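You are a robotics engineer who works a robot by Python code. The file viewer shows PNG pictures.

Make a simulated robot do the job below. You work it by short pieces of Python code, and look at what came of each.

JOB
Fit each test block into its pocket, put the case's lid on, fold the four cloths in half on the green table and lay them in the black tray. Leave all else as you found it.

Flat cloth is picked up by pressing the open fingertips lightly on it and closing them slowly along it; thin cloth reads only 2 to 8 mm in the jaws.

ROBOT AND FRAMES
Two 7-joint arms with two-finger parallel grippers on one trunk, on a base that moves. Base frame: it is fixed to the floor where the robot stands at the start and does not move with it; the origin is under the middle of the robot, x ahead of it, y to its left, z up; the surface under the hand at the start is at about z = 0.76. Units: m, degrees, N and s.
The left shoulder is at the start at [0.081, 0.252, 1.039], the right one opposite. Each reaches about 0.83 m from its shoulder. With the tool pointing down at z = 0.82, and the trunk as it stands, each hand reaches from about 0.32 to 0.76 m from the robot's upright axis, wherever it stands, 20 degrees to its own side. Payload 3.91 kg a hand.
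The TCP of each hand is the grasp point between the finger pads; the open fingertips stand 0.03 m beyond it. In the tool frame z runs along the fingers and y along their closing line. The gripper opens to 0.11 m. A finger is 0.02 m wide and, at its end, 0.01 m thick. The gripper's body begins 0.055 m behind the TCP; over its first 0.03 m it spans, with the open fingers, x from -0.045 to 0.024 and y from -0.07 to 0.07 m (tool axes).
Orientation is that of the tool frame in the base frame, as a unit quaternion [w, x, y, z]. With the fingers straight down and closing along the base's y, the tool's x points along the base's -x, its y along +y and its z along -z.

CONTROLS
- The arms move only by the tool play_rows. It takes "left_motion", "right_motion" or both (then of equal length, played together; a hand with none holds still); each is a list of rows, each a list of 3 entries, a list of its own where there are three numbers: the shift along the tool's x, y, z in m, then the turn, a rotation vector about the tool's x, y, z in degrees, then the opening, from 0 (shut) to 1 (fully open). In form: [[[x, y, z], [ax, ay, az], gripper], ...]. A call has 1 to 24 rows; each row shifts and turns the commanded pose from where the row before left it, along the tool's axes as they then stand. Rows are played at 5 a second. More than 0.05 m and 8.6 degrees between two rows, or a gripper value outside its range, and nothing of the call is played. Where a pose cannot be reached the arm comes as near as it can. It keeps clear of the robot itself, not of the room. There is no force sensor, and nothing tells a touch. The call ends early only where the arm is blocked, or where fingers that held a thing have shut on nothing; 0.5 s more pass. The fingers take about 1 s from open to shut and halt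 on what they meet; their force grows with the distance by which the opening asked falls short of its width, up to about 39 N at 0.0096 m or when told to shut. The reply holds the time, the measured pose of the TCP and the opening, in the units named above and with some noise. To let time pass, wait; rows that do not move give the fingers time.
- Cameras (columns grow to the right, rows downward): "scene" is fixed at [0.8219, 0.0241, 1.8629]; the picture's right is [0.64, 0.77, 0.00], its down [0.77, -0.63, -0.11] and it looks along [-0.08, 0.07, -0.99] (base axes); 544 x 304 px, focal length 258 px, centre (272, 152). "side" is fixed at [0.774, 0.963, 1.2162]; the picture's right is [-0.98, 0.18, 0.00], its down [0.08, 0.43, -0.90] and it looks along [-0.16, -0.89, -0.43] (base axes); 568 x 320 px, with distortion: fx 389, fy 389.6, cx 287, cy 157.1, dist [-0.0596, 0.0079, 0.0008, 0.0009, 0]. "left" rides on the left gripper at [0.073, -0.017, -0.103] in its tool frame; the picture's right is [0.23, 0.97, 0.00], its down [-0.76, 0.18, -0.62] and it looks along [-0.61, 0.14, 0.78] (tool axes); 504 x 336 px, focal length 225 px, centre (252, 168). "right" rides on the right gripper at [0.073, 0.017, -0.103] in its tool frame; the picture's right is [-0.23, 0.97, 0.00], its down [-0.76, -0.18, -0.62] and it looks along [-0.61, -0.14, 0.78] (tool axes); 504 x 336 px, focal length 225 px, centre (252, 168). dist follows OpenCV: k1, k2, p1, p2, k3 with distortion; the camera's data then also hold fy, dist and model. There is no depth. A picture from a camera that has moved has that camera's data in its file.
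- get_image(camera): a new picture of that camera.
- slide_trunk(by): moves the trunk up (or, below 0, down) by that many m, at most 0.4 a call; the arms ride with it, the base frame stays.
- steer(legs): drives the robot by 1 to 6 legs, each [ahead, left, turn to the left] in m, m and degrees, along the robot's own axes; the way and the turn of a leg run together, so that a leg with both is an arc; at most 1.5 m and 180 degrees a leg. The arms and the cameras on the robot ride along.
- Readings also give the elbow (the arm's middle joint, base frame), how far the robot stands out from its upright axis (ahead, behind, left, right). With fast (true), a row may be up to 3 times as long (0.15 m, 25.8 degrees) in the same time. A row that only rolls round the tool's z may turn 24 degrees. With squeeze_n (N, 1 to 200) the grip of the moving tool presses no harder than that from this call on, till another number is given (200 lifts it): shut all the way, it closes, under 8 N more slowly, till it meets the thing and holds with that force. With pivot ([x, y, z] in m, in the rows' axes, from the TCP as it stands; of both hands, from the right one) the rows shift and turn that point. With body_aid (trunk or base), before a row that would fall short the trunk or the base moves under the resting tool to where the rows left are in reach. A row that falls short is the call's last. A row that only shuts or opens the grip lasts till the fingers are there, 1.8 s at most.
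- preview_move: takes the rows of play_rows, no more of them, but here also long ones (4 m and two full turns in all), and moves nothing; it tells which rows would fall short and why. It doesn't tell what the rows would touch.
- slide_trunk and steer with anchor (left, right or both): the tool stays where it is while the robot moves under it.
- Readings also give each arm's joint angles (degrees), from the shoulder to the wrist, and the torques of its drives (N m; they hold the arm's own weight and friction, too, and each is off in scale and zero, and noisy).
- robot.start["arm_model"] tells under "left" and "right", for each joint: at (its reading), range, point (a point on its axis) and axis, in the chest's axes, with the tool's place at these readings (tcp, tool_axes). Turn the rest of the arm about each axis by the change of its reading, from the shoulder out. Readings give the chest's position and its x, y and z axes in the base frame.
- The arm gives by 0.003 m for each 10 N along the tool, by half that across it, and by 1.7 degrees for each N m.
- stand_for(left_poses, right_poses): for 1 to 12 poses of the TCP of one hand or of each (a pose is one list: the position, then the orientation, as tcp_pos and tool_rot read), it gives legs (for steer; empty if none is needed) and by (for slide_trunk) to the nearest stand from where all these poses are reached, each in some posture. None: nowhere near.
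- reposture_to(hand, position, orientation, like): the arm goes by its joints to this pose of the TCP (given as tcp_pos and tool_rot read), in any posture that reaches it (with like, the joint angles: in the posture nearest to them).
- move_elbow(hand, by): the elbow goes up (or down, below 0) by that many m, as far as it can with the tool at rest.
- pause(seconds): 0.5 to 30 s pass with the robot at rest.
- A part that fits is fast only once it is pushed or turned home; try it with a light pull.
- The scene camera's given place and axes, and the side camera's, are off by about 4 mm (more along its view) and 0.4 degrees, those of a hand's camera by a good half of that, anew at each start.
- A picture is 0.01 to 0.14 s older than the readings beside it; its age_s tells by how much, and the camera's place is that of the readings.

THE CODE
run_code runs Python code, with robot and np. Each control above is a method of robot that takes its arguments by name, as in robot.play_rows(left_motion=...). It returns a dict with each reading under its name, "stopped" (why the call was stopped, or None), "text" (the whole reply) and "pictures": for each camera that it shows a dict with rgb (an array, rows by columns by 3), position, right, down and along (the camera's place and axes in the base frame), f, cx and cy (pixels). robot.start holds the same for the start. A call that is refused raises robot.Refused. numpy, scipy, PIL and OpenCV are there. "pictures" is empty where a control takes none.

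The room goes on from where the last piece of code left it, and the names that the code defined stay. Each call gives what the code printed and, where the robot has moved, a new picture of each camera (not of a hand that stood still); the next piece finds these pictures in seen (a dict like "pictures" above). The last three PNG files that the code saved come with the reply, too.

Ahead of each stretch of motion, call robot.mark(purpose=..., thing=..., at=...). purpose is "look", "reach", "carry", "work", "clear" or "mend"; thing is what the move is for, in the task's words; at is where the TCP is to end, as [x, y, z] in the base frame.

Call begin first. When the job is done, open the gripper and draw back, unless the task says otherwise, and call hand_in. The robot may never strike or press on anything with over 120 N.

Request:
begin()

```text
The code runs in /workdir/runs/start0.
time_s: 0.0
left_tcp_pos: [0.4214, 0.3022, 0.9757]
left_tool_rot: [-0.003, 0.003, 1.0, -0.001]
left_opening: 0.11
left_joint angles: [9.2, 128.8, 32.9, 121.0, 122.2, -75.0, 45.6]
left_joint torques: [10.65, 7.18, 5.28, -3.75, 0.06, -0.07, -0.08]
left_elbow: [0.195, 0.5008, 1.2311]
right_tcp_pos: [0.497, -0.0532, 0.9636]
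right_tool_rot: [0.002, 0.0, 1.0, -0.004]
right_opening: 0.11
right_joint angles: [136.9, 20.5, -87.3, 95.4, -77.2, 96.5, -104.0]
right_joint torques: [19.1, 0.22, 5.07, -1.59, -0.07, 0.0, -0.1]
right_elbow: [0.394, -0.34, 1.1149]
trunk travel left (down, up): [-0.301, 0.214]
robot x, y, heading: [0.0023, -0.0004, -0.1]
stands out: [0.54, 0.32, 0.58, 0.41]
chest position: [0.0641, 0.0001, 1.0504]
chest axes: [[0.8331, 0.0, -0.5531], [0.0, 1.0, 0.0], [0.5531, 0.0, 0.8331]]
at 0 s; pictures: scene, right, left, side
```

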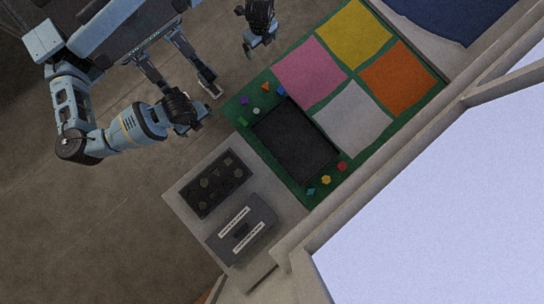

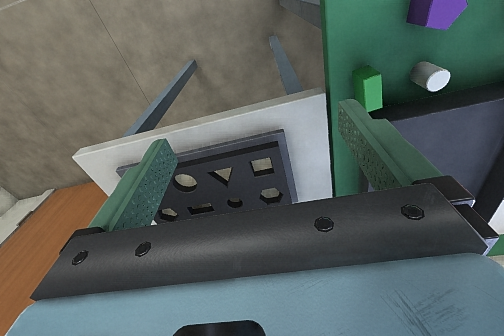

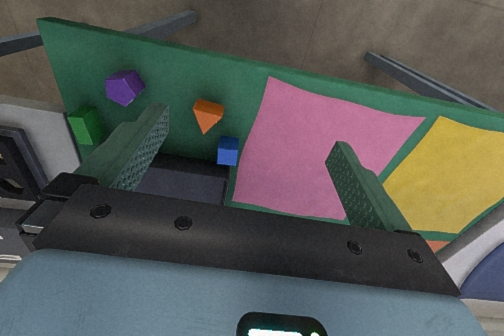

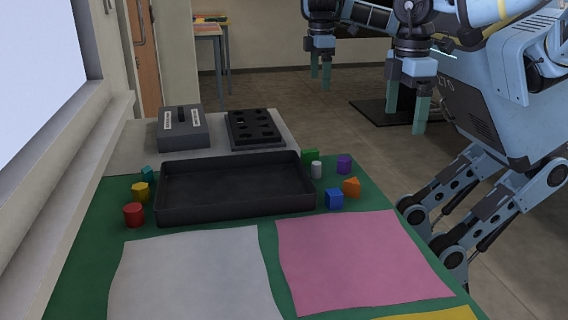

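```python
from PIL import Image
import cv2, json
print(robot.start.keys())
for k,v in robot.start.items():
    if k not in('pictures','text'): print(k, v)
P=robot.start['pictures']
for c,p in P.items():
    print(c,{k:v for k,v in p.items() if k!='rgb'}, p['rgb'].shape)
def up(img,box=None,s=4,name='a.png',gain=1.0):
    im=img
    if box: im=im[box[1]:box[3],box[0]:box[2]]
    im=np.clip(im.astype(float)*gain,0,255).astype(np.uint8)
    im=cv2.resize(im,None,fx=s,fy=s,interpolation=cv2.INTER_CUBIC)
    Image.fromarray(im).save(name)
up(P['scene']['rgb'],(150,0,460,304),4,'a.png',1.5)
up(P['side']['rgb'],(60,80,500,320),3,'b.png',1.4)
```

```text
dict_keys(['stopped', 'text', 'time_s', 'left_tcp_pos', 'left_tool_rot', 'left_opening', 'left_joint angles', 'left_joint torques', 'left_elbow', 'right_tcp_pos', 'right_tool_rot', 'right_opening', 'right_joint angles', 'right_joint torques', 'right_elbow', 'trunk travel left (down, up)', 'robot x, y, heading', 'stands out', 'chest position', 'chest axes', 'pictures', 'arm_model'])
stopped None
time_s 0.0
left_tcp_pos [0.4214, 0.3022, 0.9757]
left_tool_rot [-0.003, 0.003, 1.0, -0.001]
left_opening 0.11
left_joint angles [9.2, 128.8, 32.9, 121.0, 122.2, -75.0, 45.6]
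left_joint torques [10.65, 7.18, 5.28, -3.75, 0.06, -0.07, -0.08]
left_elbow [0.195, 0.5008, 1.2311]
right_tcp_pos [0.497, -0.0532, 0.9636]
right_tool_rot [0.002, 0.0, 1.0, -0.004]
right_opening 0.11
right_joint angles [136.9, 20.5, -87.3, 95.4, -77.2, 96.5, -104.0]
right_joint torques [19.1, 0.22, 5.07, -1.59, -0.07, 0.0, -0.1]
right_elbow [0.394, -0.34, 1.1149]
trunk travel left (down, up) [-0.301, 0.214]
robot x, y, heading [0.0023, -0.0004, -0.1]
stands out [0.54, 0.32, 0.58, 0.41]
chest position [0.0641, 0.0001, 1.0504]
chest axes [[0.8331, 0.0, -0.5531], [0.0, 1.0, 0.0], [0.5531, 0.0, 0.8331]]
arm_model {'left': {'at': [9.21, 128.82, 32.93, 121.01, 122.2, -75.04, 45.57], 'range': [[-66.0, 170.0], [-23.0, 147.0], [-147.0, 147.0], [2.0, 144.0], [-164.0, 164.0], [-115.0, 115.0], [-172.0, 172.0]], 'point': [[0.02, 0.182, 0.0], [0.02, 0.252, 0.0], [0.01, 0.3298, 0.0618], [0.0094, 0.5011, 0.2225], [0.0878, 0.4477, 0.2622], [0.2348, 0.3028, 0.2945], [0.2649, 0.3027, 0.2485]], 'axis': [[0.0, -1.0, 0.0], [0.9871, 0.0, 0.1601], [0.1004, -0.7791, -0.6188], [0.6414, 0.5262, -0.5584], [-0.7037, 0.6935, -0.1548], [-0.6005, -0.6969, -0.3921], [-0.5485, 0.0022, 0.8361]], 'slides': [False, False, False, False, False, False, False], 'tcp': [0.339, 0.3024, 0.1356], 'tool_axes': [[-0.8361, 0.0045, -0.5485], [0.005, 1.0, 0.0006], [0.5485, -0.0022, -0.8361]]}, 'right': {'at': [136.85, 20.46, -87.28, 95.44, -77.21, 96.46, -104.01], 'range': [[-66.0, 170.0], [-23.0, 147.0], [-147.0, 147.0], [2.0, 144.0], [-164.0, 164.0], [-115.0, 115.0], [-172.0, 172.0]], 'point': [[0.02, -0.182, 0.0], [0.02, -0.252, 0.0], [0.084, -0.2869, 0.0683], [0.2394, -0.3402, 0.2361], [0.2731, -0.2532, 0.2791], [0.3028, -0.0516, 0.3252], [0.3334, -0.0521, 0.2796]], 'axis': [[0.0, -1.0, 0.0], [0.7296, 0.0, -0.6839],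 [0.6407, -0.3495, 0.6836], [-0.7401, -0.0445, 0.671], [0.1424, 0.9648, 0.221], [-0.8047, 0.2429, -0.5417], [0.5567, -0.0084, -0.8307]], 'slides': [False, False, False, False, False, False, False], 'tcp': [0.4086, -0.0532, 0.1674], 'tool_axes': [[-0.8307, 0.0008, -0.5567], [0.0054, 1.0, -0.0065], [0.5567, -0.0084, -0.8307]]}}
scene {'position': array([0.8219, 0.0241, 1.8629]), 'right': array([0.6383, 0.7698, 0.    ]), 'down': array([ 0.7652, -0.6345, -0.1093]), 'along': array([-0.0841,  0.0698, -0.994 ]), 'f': 257.7, 'cx': 272.0, 'cy': 152.0, 'age_s': 0.027} (304, 544, 3)
right {'position': array([ 0.4239, -0.0347,  1.0657]), 'right': array([ 0.2295,  0.9733, -0.0058]), 'down': array([ 0.7575, -0.1749,  0.629 ]), 'along': array([ 0.6112, -0.1488, -0.7773]), 'f': 225.3, 'cx': 252.0, 'cy': 168.0, 'age_s': 0.017} (336, 504, 3)
left {'position': array([0.3479, 0.2852, 1.0806]), 'right': array([-2.215e-01,  9.751e-01, -4.000e-04]), 'down': array([0.765, 0.174, 0.62 ]), 'along': array([ 0.6047,  0.137 , -0.7846]), 'f': 225.3, 'cx': 252.0, 'cy': 168.0, 'age_s': 0.029} (336, 504, 3)
side {'position': array([0.774 , 0.963 , 1.2162]), 'right': array([-0.9843,  0.1765,  0.    ]), 'down': array([ 0.0766,  0.4272, -0.9009]), 'along': array([-0.159 , -0.8868, -0.434 ]), 'f': 389.0, 'cx': 287.0, 'cy': 157.1, 'fy': 389.6, 'dist': array([-0.0596,  0.0079,  0.0008,  0.0009,  0.    ]), 'model': 'radial', 'age_s': 0.023} (320, 568, 3)
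at 0 s; pictures: a.png, b.png
```

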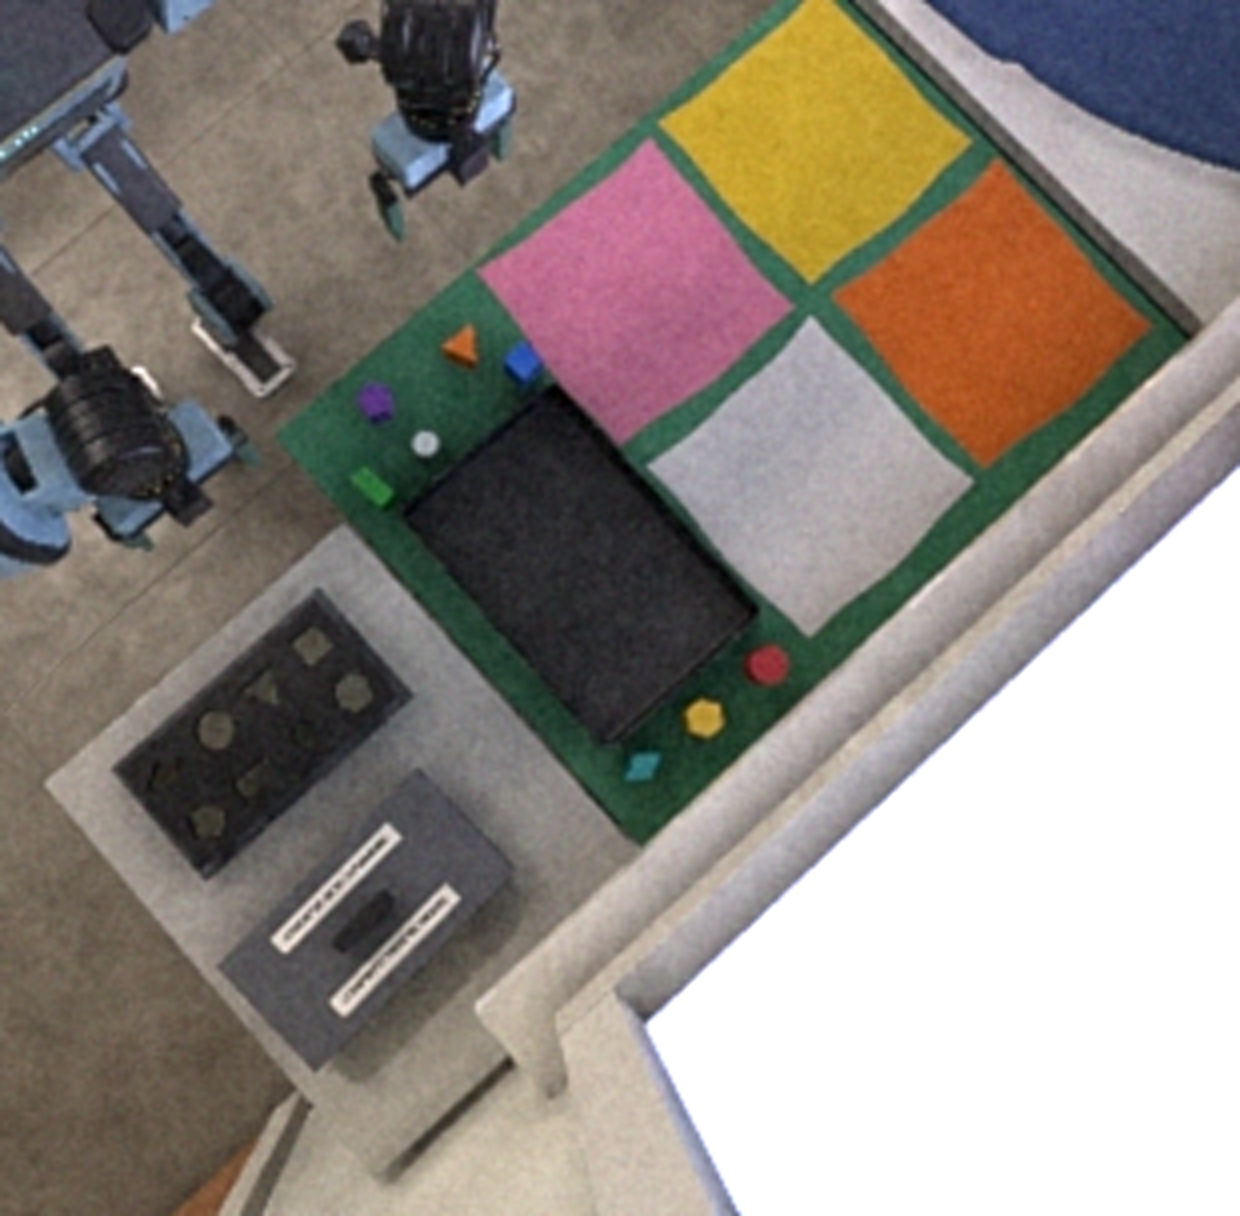

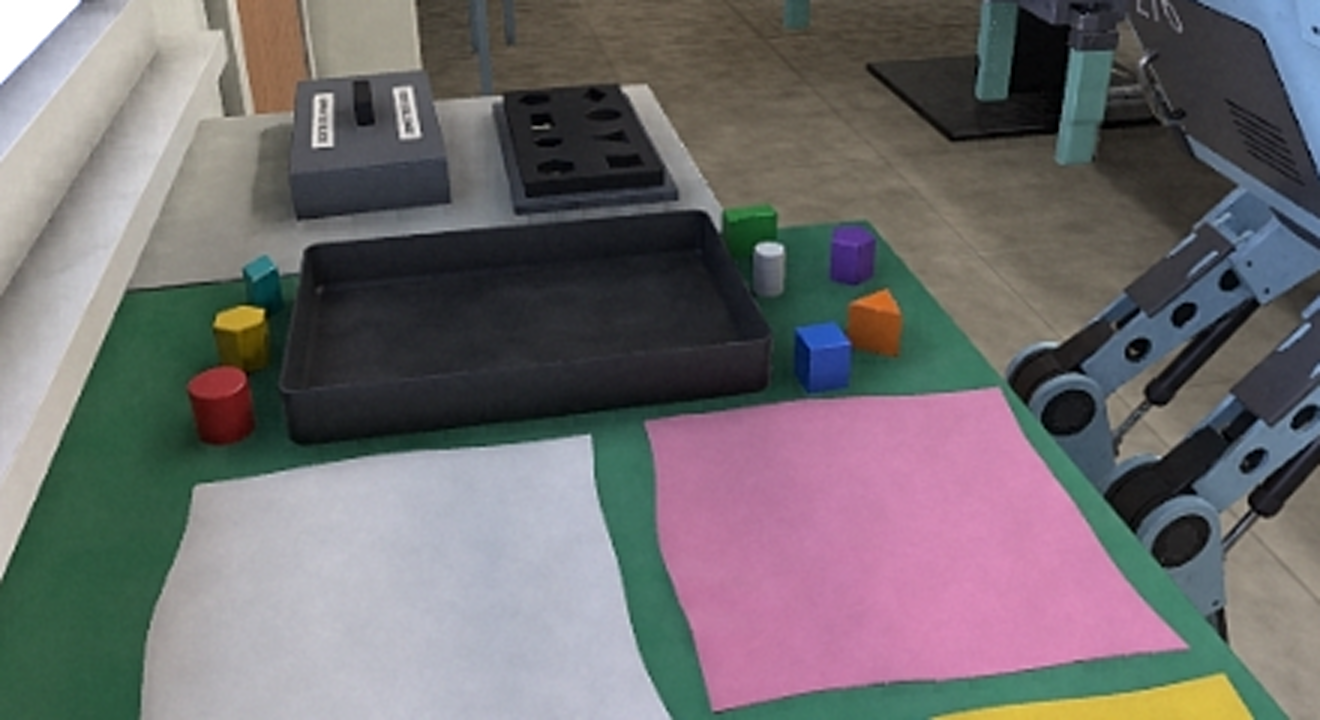

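```python
from scipy.spatial.transform import Rotation as Rot
def grab(cam,n=6):
    acc=None
    ps=[]
    for i in range(n):
        r=robot.get_image(camera=cam)
        p=r['pictures'][cam]
        ps.append(p)
    q=dict(ps[-1]); q['rgb']=np.mean([p['rgb'].astype(float) for p in ps],0)
    for k in('position','right','down','along'):
        q[k]=np.mean([p[k] for p in ps],0)
    return q
def camR(p):
    M=np.array([p['right'],p['down'],p['along']]); U,S,V=np.linalg.svd(M); return U@V
def proj(p,X):
    X=np.asarray(X,float); d=(X-p['position'])@camR(p).T
    x=d[...,0]/d[...,2]; y=d[...,1]/d[...,2]
    if 'dist' in p:
        k1,k2,p1,p2,k3=p['dist']; r2=x*x+y*y; g=1+k1*r2+k2*r2**2+k3*r2**3
        x,y=x*g+2*p1*x*y+p2*(r2+2*x*x), y*g+p1*(r2+2*y*y)+2*p2*x*y
    return np.stack([p['f']*x+p['cx'],p.get('fy',p['f'])*y+p['cy']],-1)
def ray(p,uv):
    u,v=uv
    x=(u-p['cx'])/p['f']; y=(v-p['cy'])/p.get('fy',p['f'])
    if 'dist' in p:
        K=np.array([[p['f'],0,p['cx']],[0,p['fy'],p['cy']],[0,0,1]])
        x,y=cv2.undistortPoints(np.array([[[u,v]]],float),K,np.array(p['dist']))[0,0]
    d=np.array([x,y,1.0])@camR(p); return d/np.linalg.norm(d)
def onz(p,uv,z):
    d=ray(p,uv); return p['position']+d*(z-p['position'][2])/d[2]
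def tri(obs):
    A=np.zeros((3,3));b=np.zeros(3)
    for p,uv in obs:
        d=ray(p,uv);M=np.eye(3)-np.outer(d,d);A+=M;b+=M@p['position']
    X=np.linalg.solve(A,b)
    return X,[np.round(proj(p,X)-uv,1) for p,uv in obs]
def ortho(p,xr,yr,z,res=0.001,name=None,gain=1.0,grid=0.05,gamma=1.0):
    # image: up=+x, left=+y
    xs=np.arange(xr[1],xr[0],-res); ys=np.arange(yr[1],yr[0],-res)
    X,Y=np.meshgrid(xs,ys,indexing='ij')
    uv=proj(p,np.stack([X,Y,np.full_like(X,z)],-1))-0.5
    im=cv2.remap(np.asarray(p['rgb'],np.float32),uv[...,0].astype(np.float32),uv[...,1].astype(np.float32),cv2.INTER_CUBIC)
    im=np.clip(255*(np.clip(im*gain,0,255)/255)**gamma,0,255).astype(np.uint8).copy()
    if grid:
        for gx in np.arange(np.ceil(xr[0]/grid)*grid,xr[1],grid):
            r=int(round((xr[1]-gx)/res)); 
            cv2.putText(im,'%.2f'%gx,(0,r-2),0,0.4,(255,255,0),1)
            for gy in np.arange(np.ceil(yr[0]/grid)*grid,yr[1],grid):
                c=int(round((yr[1]-gy)/res)); cv2.drawMarker(im,(c,r),(255,255,255),cv2.MARKER_CROSS,5,1)
        for gy in np.arange(np.ceil(yr[0]/grid)*grid,yr[1],grid):
            c=int(round((yr[1]-gy)/res)); cv2.putText(im,'%.2f'%gy,(c-14,12),0,0.4,(255,255,0),1)
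    if name: Image.fromarray(im).save(name)
    return im
def crop(p,box,s,name,gain=1.0,gamma=1.0,pts=None,tick=10):
    im=np.asarray(p['rgb'],np.float32)[box[1]:box[3],box[0]:box[2]]
    im=cv2.resize(im,None,fx=s,fy=s,interpolation=cv2.INTER_CUBIC)
    im=np.clip(255*(np.clip(im*gain,0,255)/255)**gamma,0,255).astype(np.uint8).copy()
    if tick:
        for u in range(int(np.ceil(box[0]/tick))*tick,box[2],tick):
            c=int((u-box[0])*s); cv2.line(im,(c,0),(c,6),(255,255,0),1)
            if (u//tick)%2==0: cv2.putText(im,str(u),(c-10,18),0,0.4,(255,255,0),1)
        for v in range(int(np.ceil(box[1]/tick))*tick,box[3],tick):
            r=int((v-box[1])*s); cv2.line(im,(0,r),(6,r),(255,255,0),1)
            if (v//tick)%2==0: cv2.putText(im,str(v),(8,r+4),0,0.4,(255,255,0),1)
    if pts is not None:
        for pl in pts:
            q=(np.atleast_2d(pl)-box[:2])*s-0.5
            if len(q)==1: cv2.drawMarker(im,tuple(int(round(a)) for a in q[0]),(255,0,255),cv2.MARKER_CROSS,9,1)
            else: cv2.polylines(im,[np.round(q*16).astype(np.int32)],True,(255,0,255),1,cv2.LINE_AA,4)
    if name: Image.fromarray(im).save(name)
    return im
S0=grab('scene',16); D0=grab('side',16); L0=grab('left',8); R0=grab('right',8)
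print(robot.get_image(camera='scene')['text'])
ortho(S0,(0.3,1.2),(-0.6,0.95),0.76,0.001,'a.png',1.2,gamma=0.8)
crop(D0,(130,90,330,170),7,'b.png',1.2,0.7)
crop(R0,(60,0,504,240),3,'c.png',1.2,0.8)
```

```text
taken
at 0 s; pictures: a.png, b.png, c.png
```

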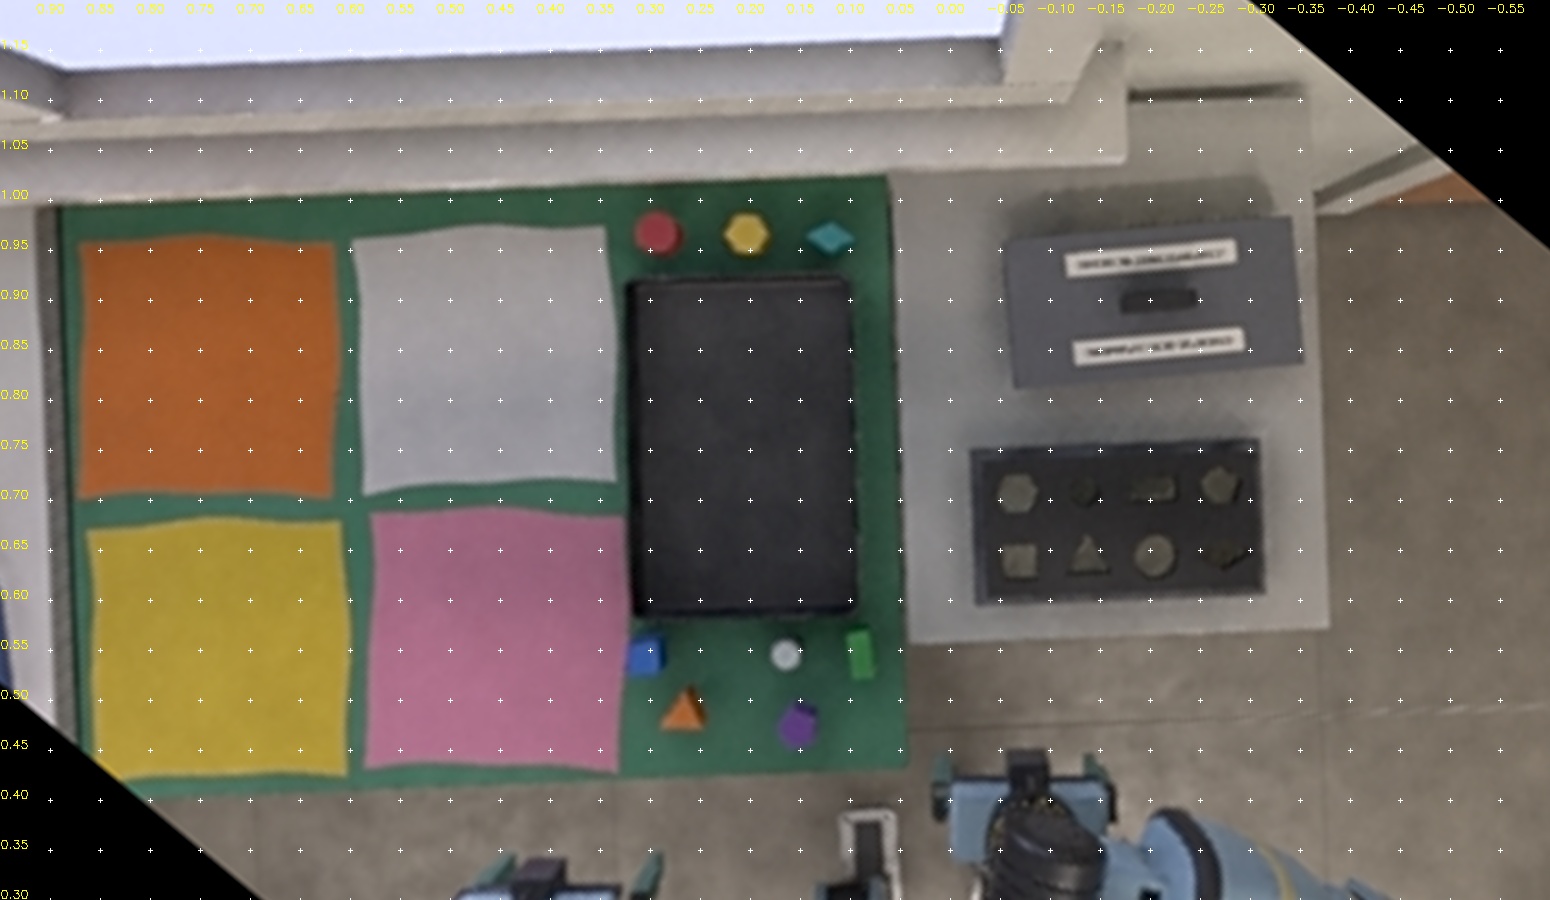

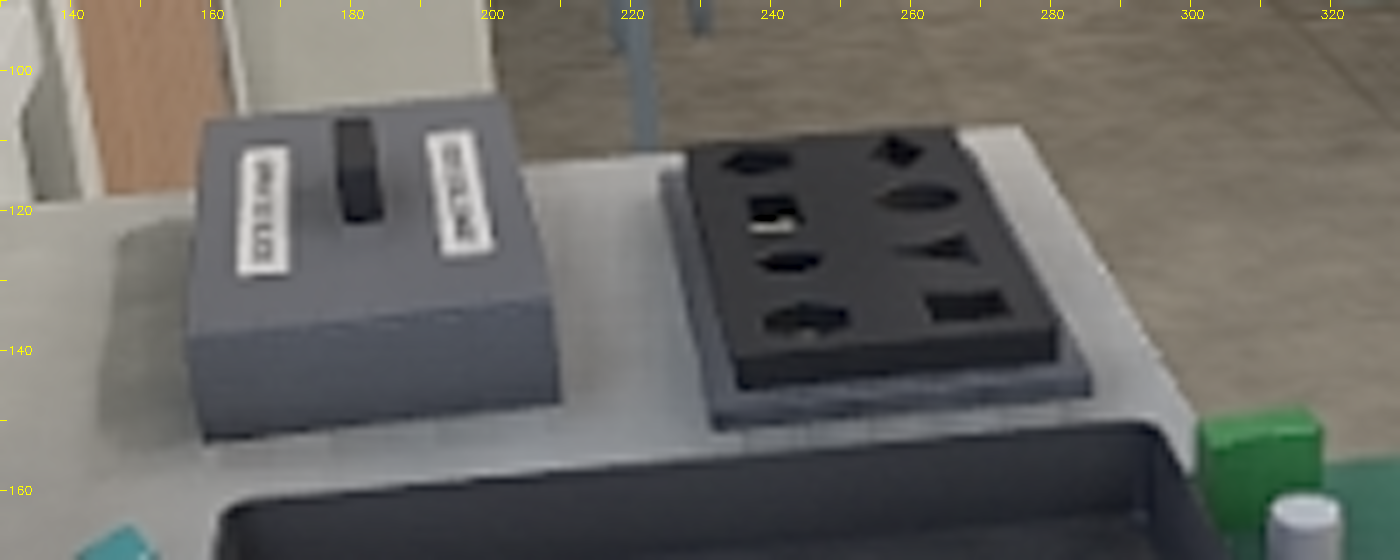

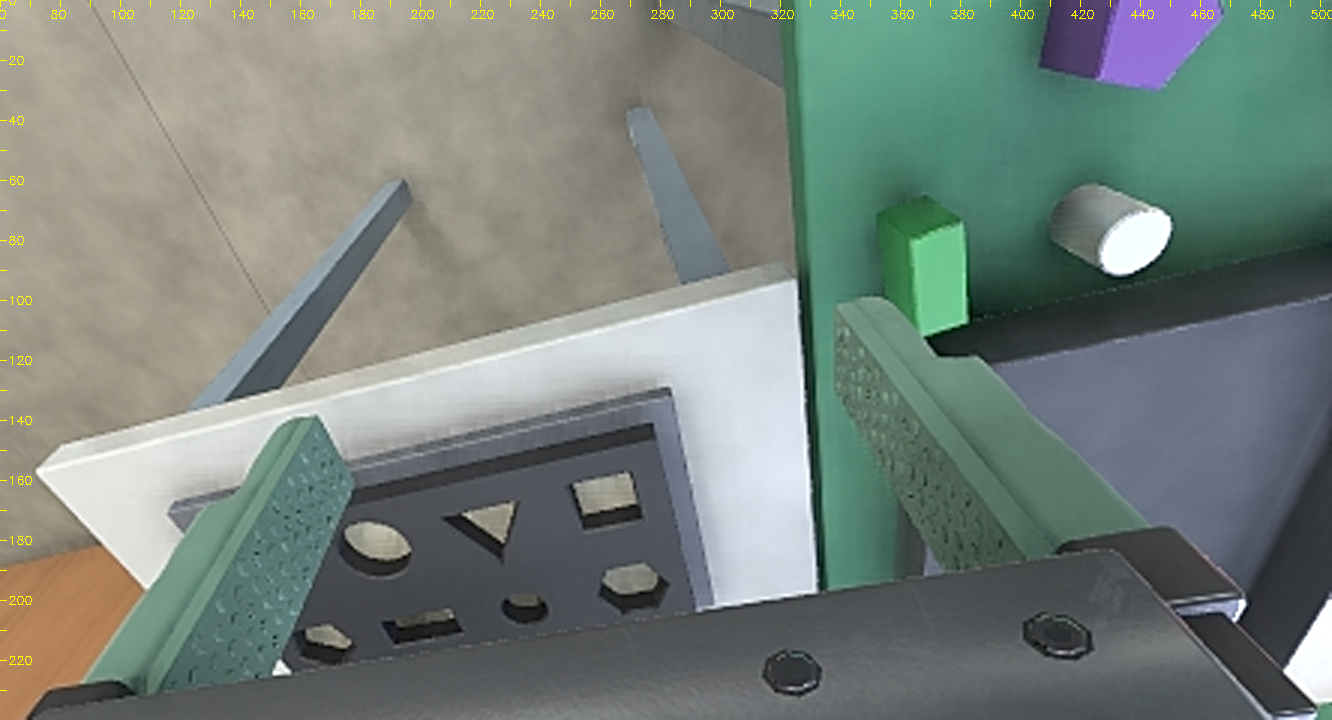

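```python
crop(L0,(0,0,270,210),5,'a.png',1.1,0.8)
crop(D0,(280,135,400,225),11,'b.png',1.2,0.8)
crop(D0,(100,150,200,240),11,'c.png',1.2,0.8)
```

```text
at 0 s; pictures: a.png, b.png, c.png
```

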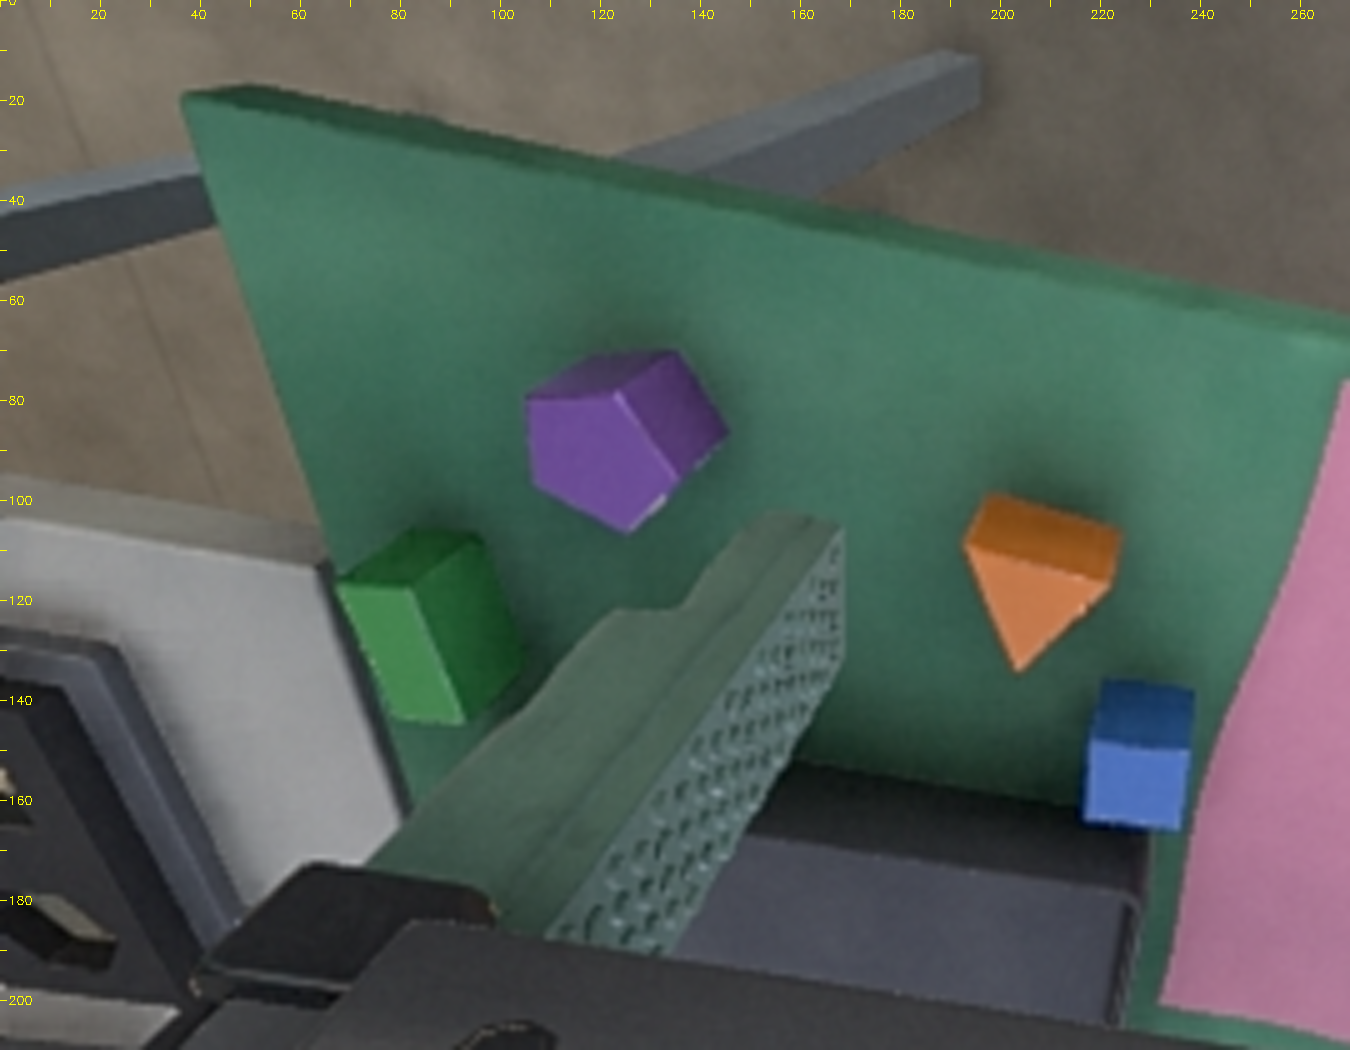

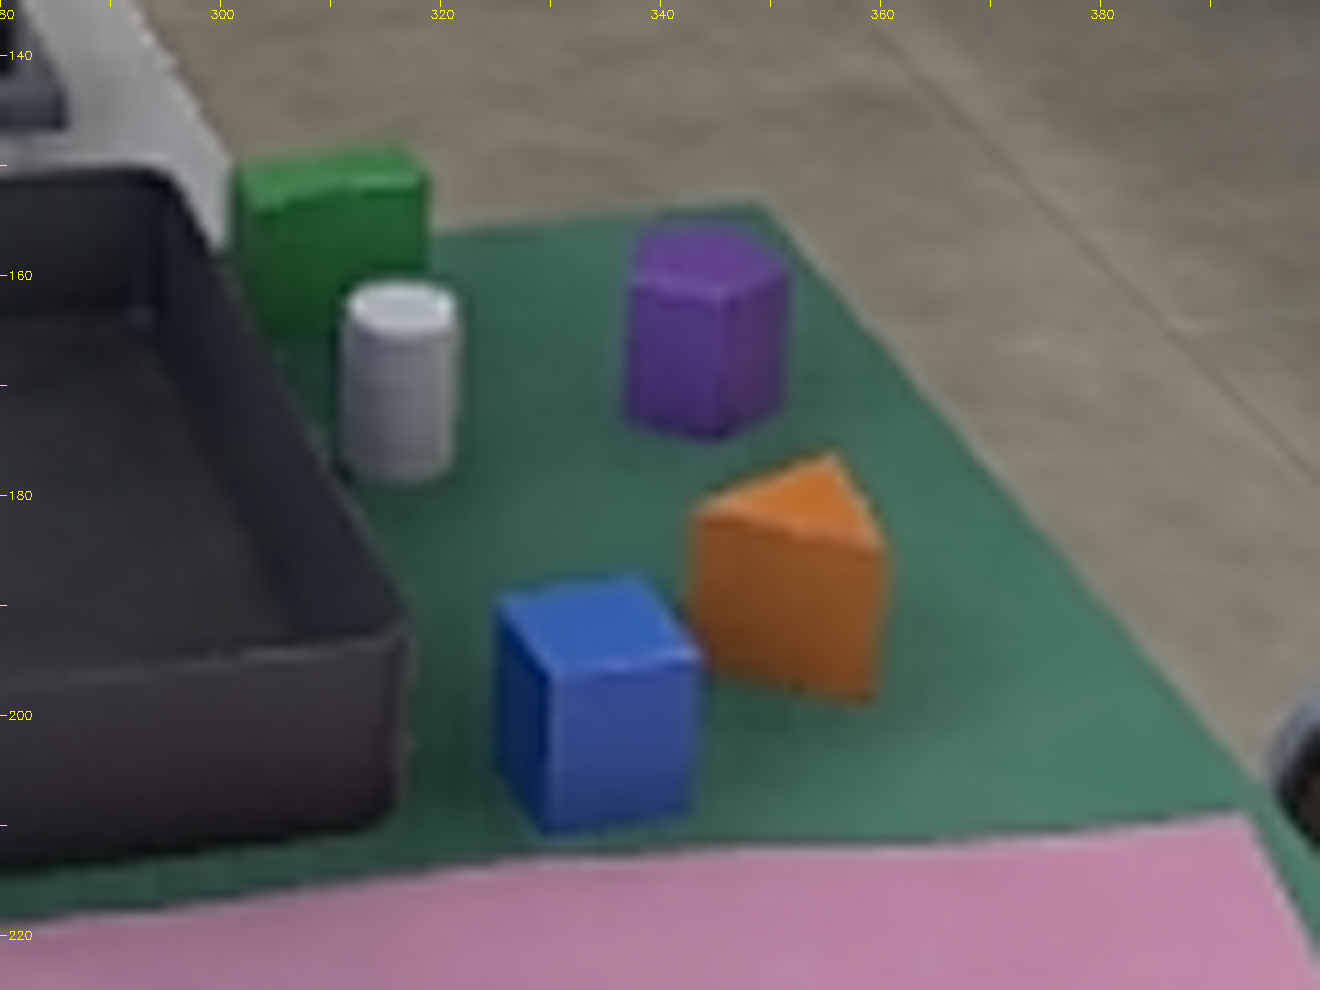

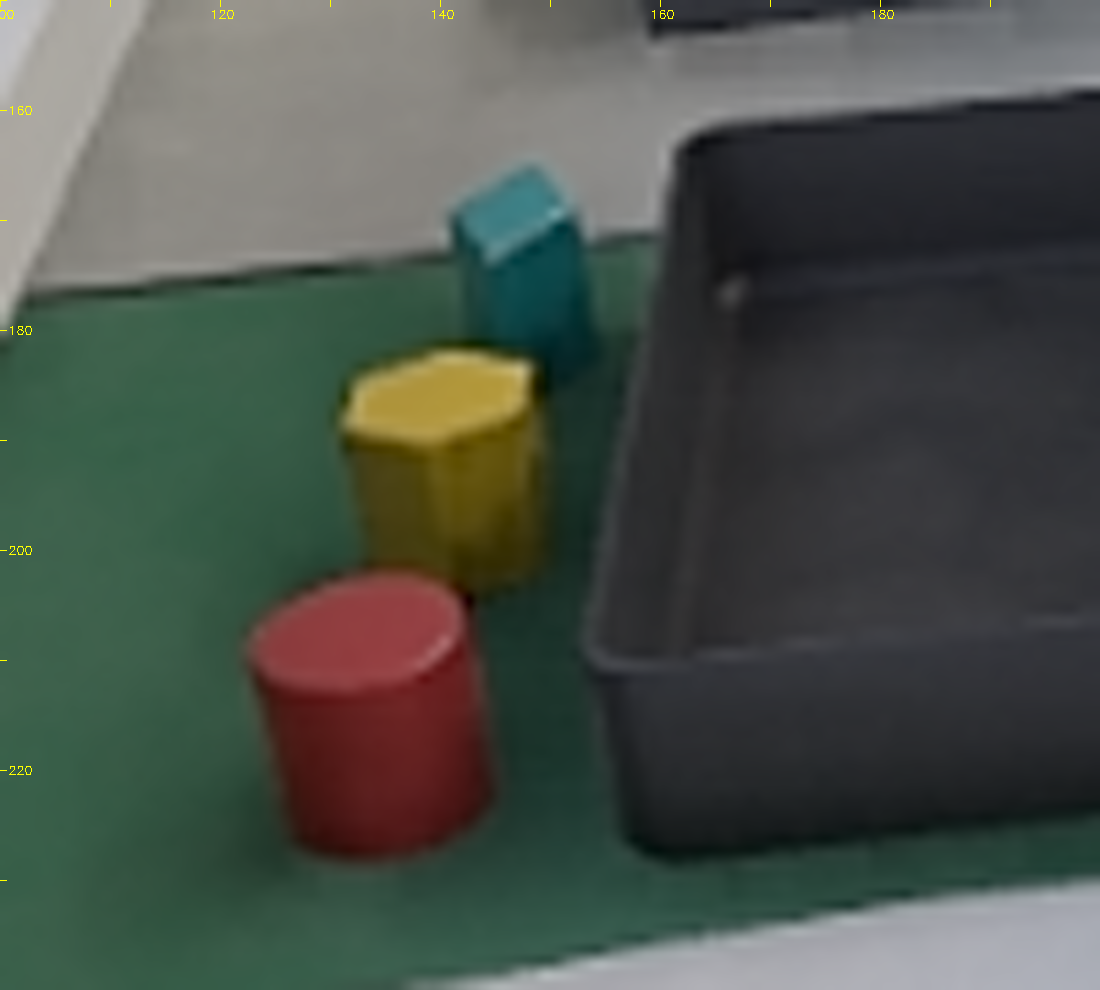

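```python
crop(S0,(155,125,290,280),9,'a.png',1.5,0.7)
crop(S0,(210,65,360,215),9,'b.png',1.3,0.8)
crop(R0,(130,110,310,240),8,'c.png',1.2,0.8)
```

```text
at 0 s; pictures: a.png, b.png, c.png
```

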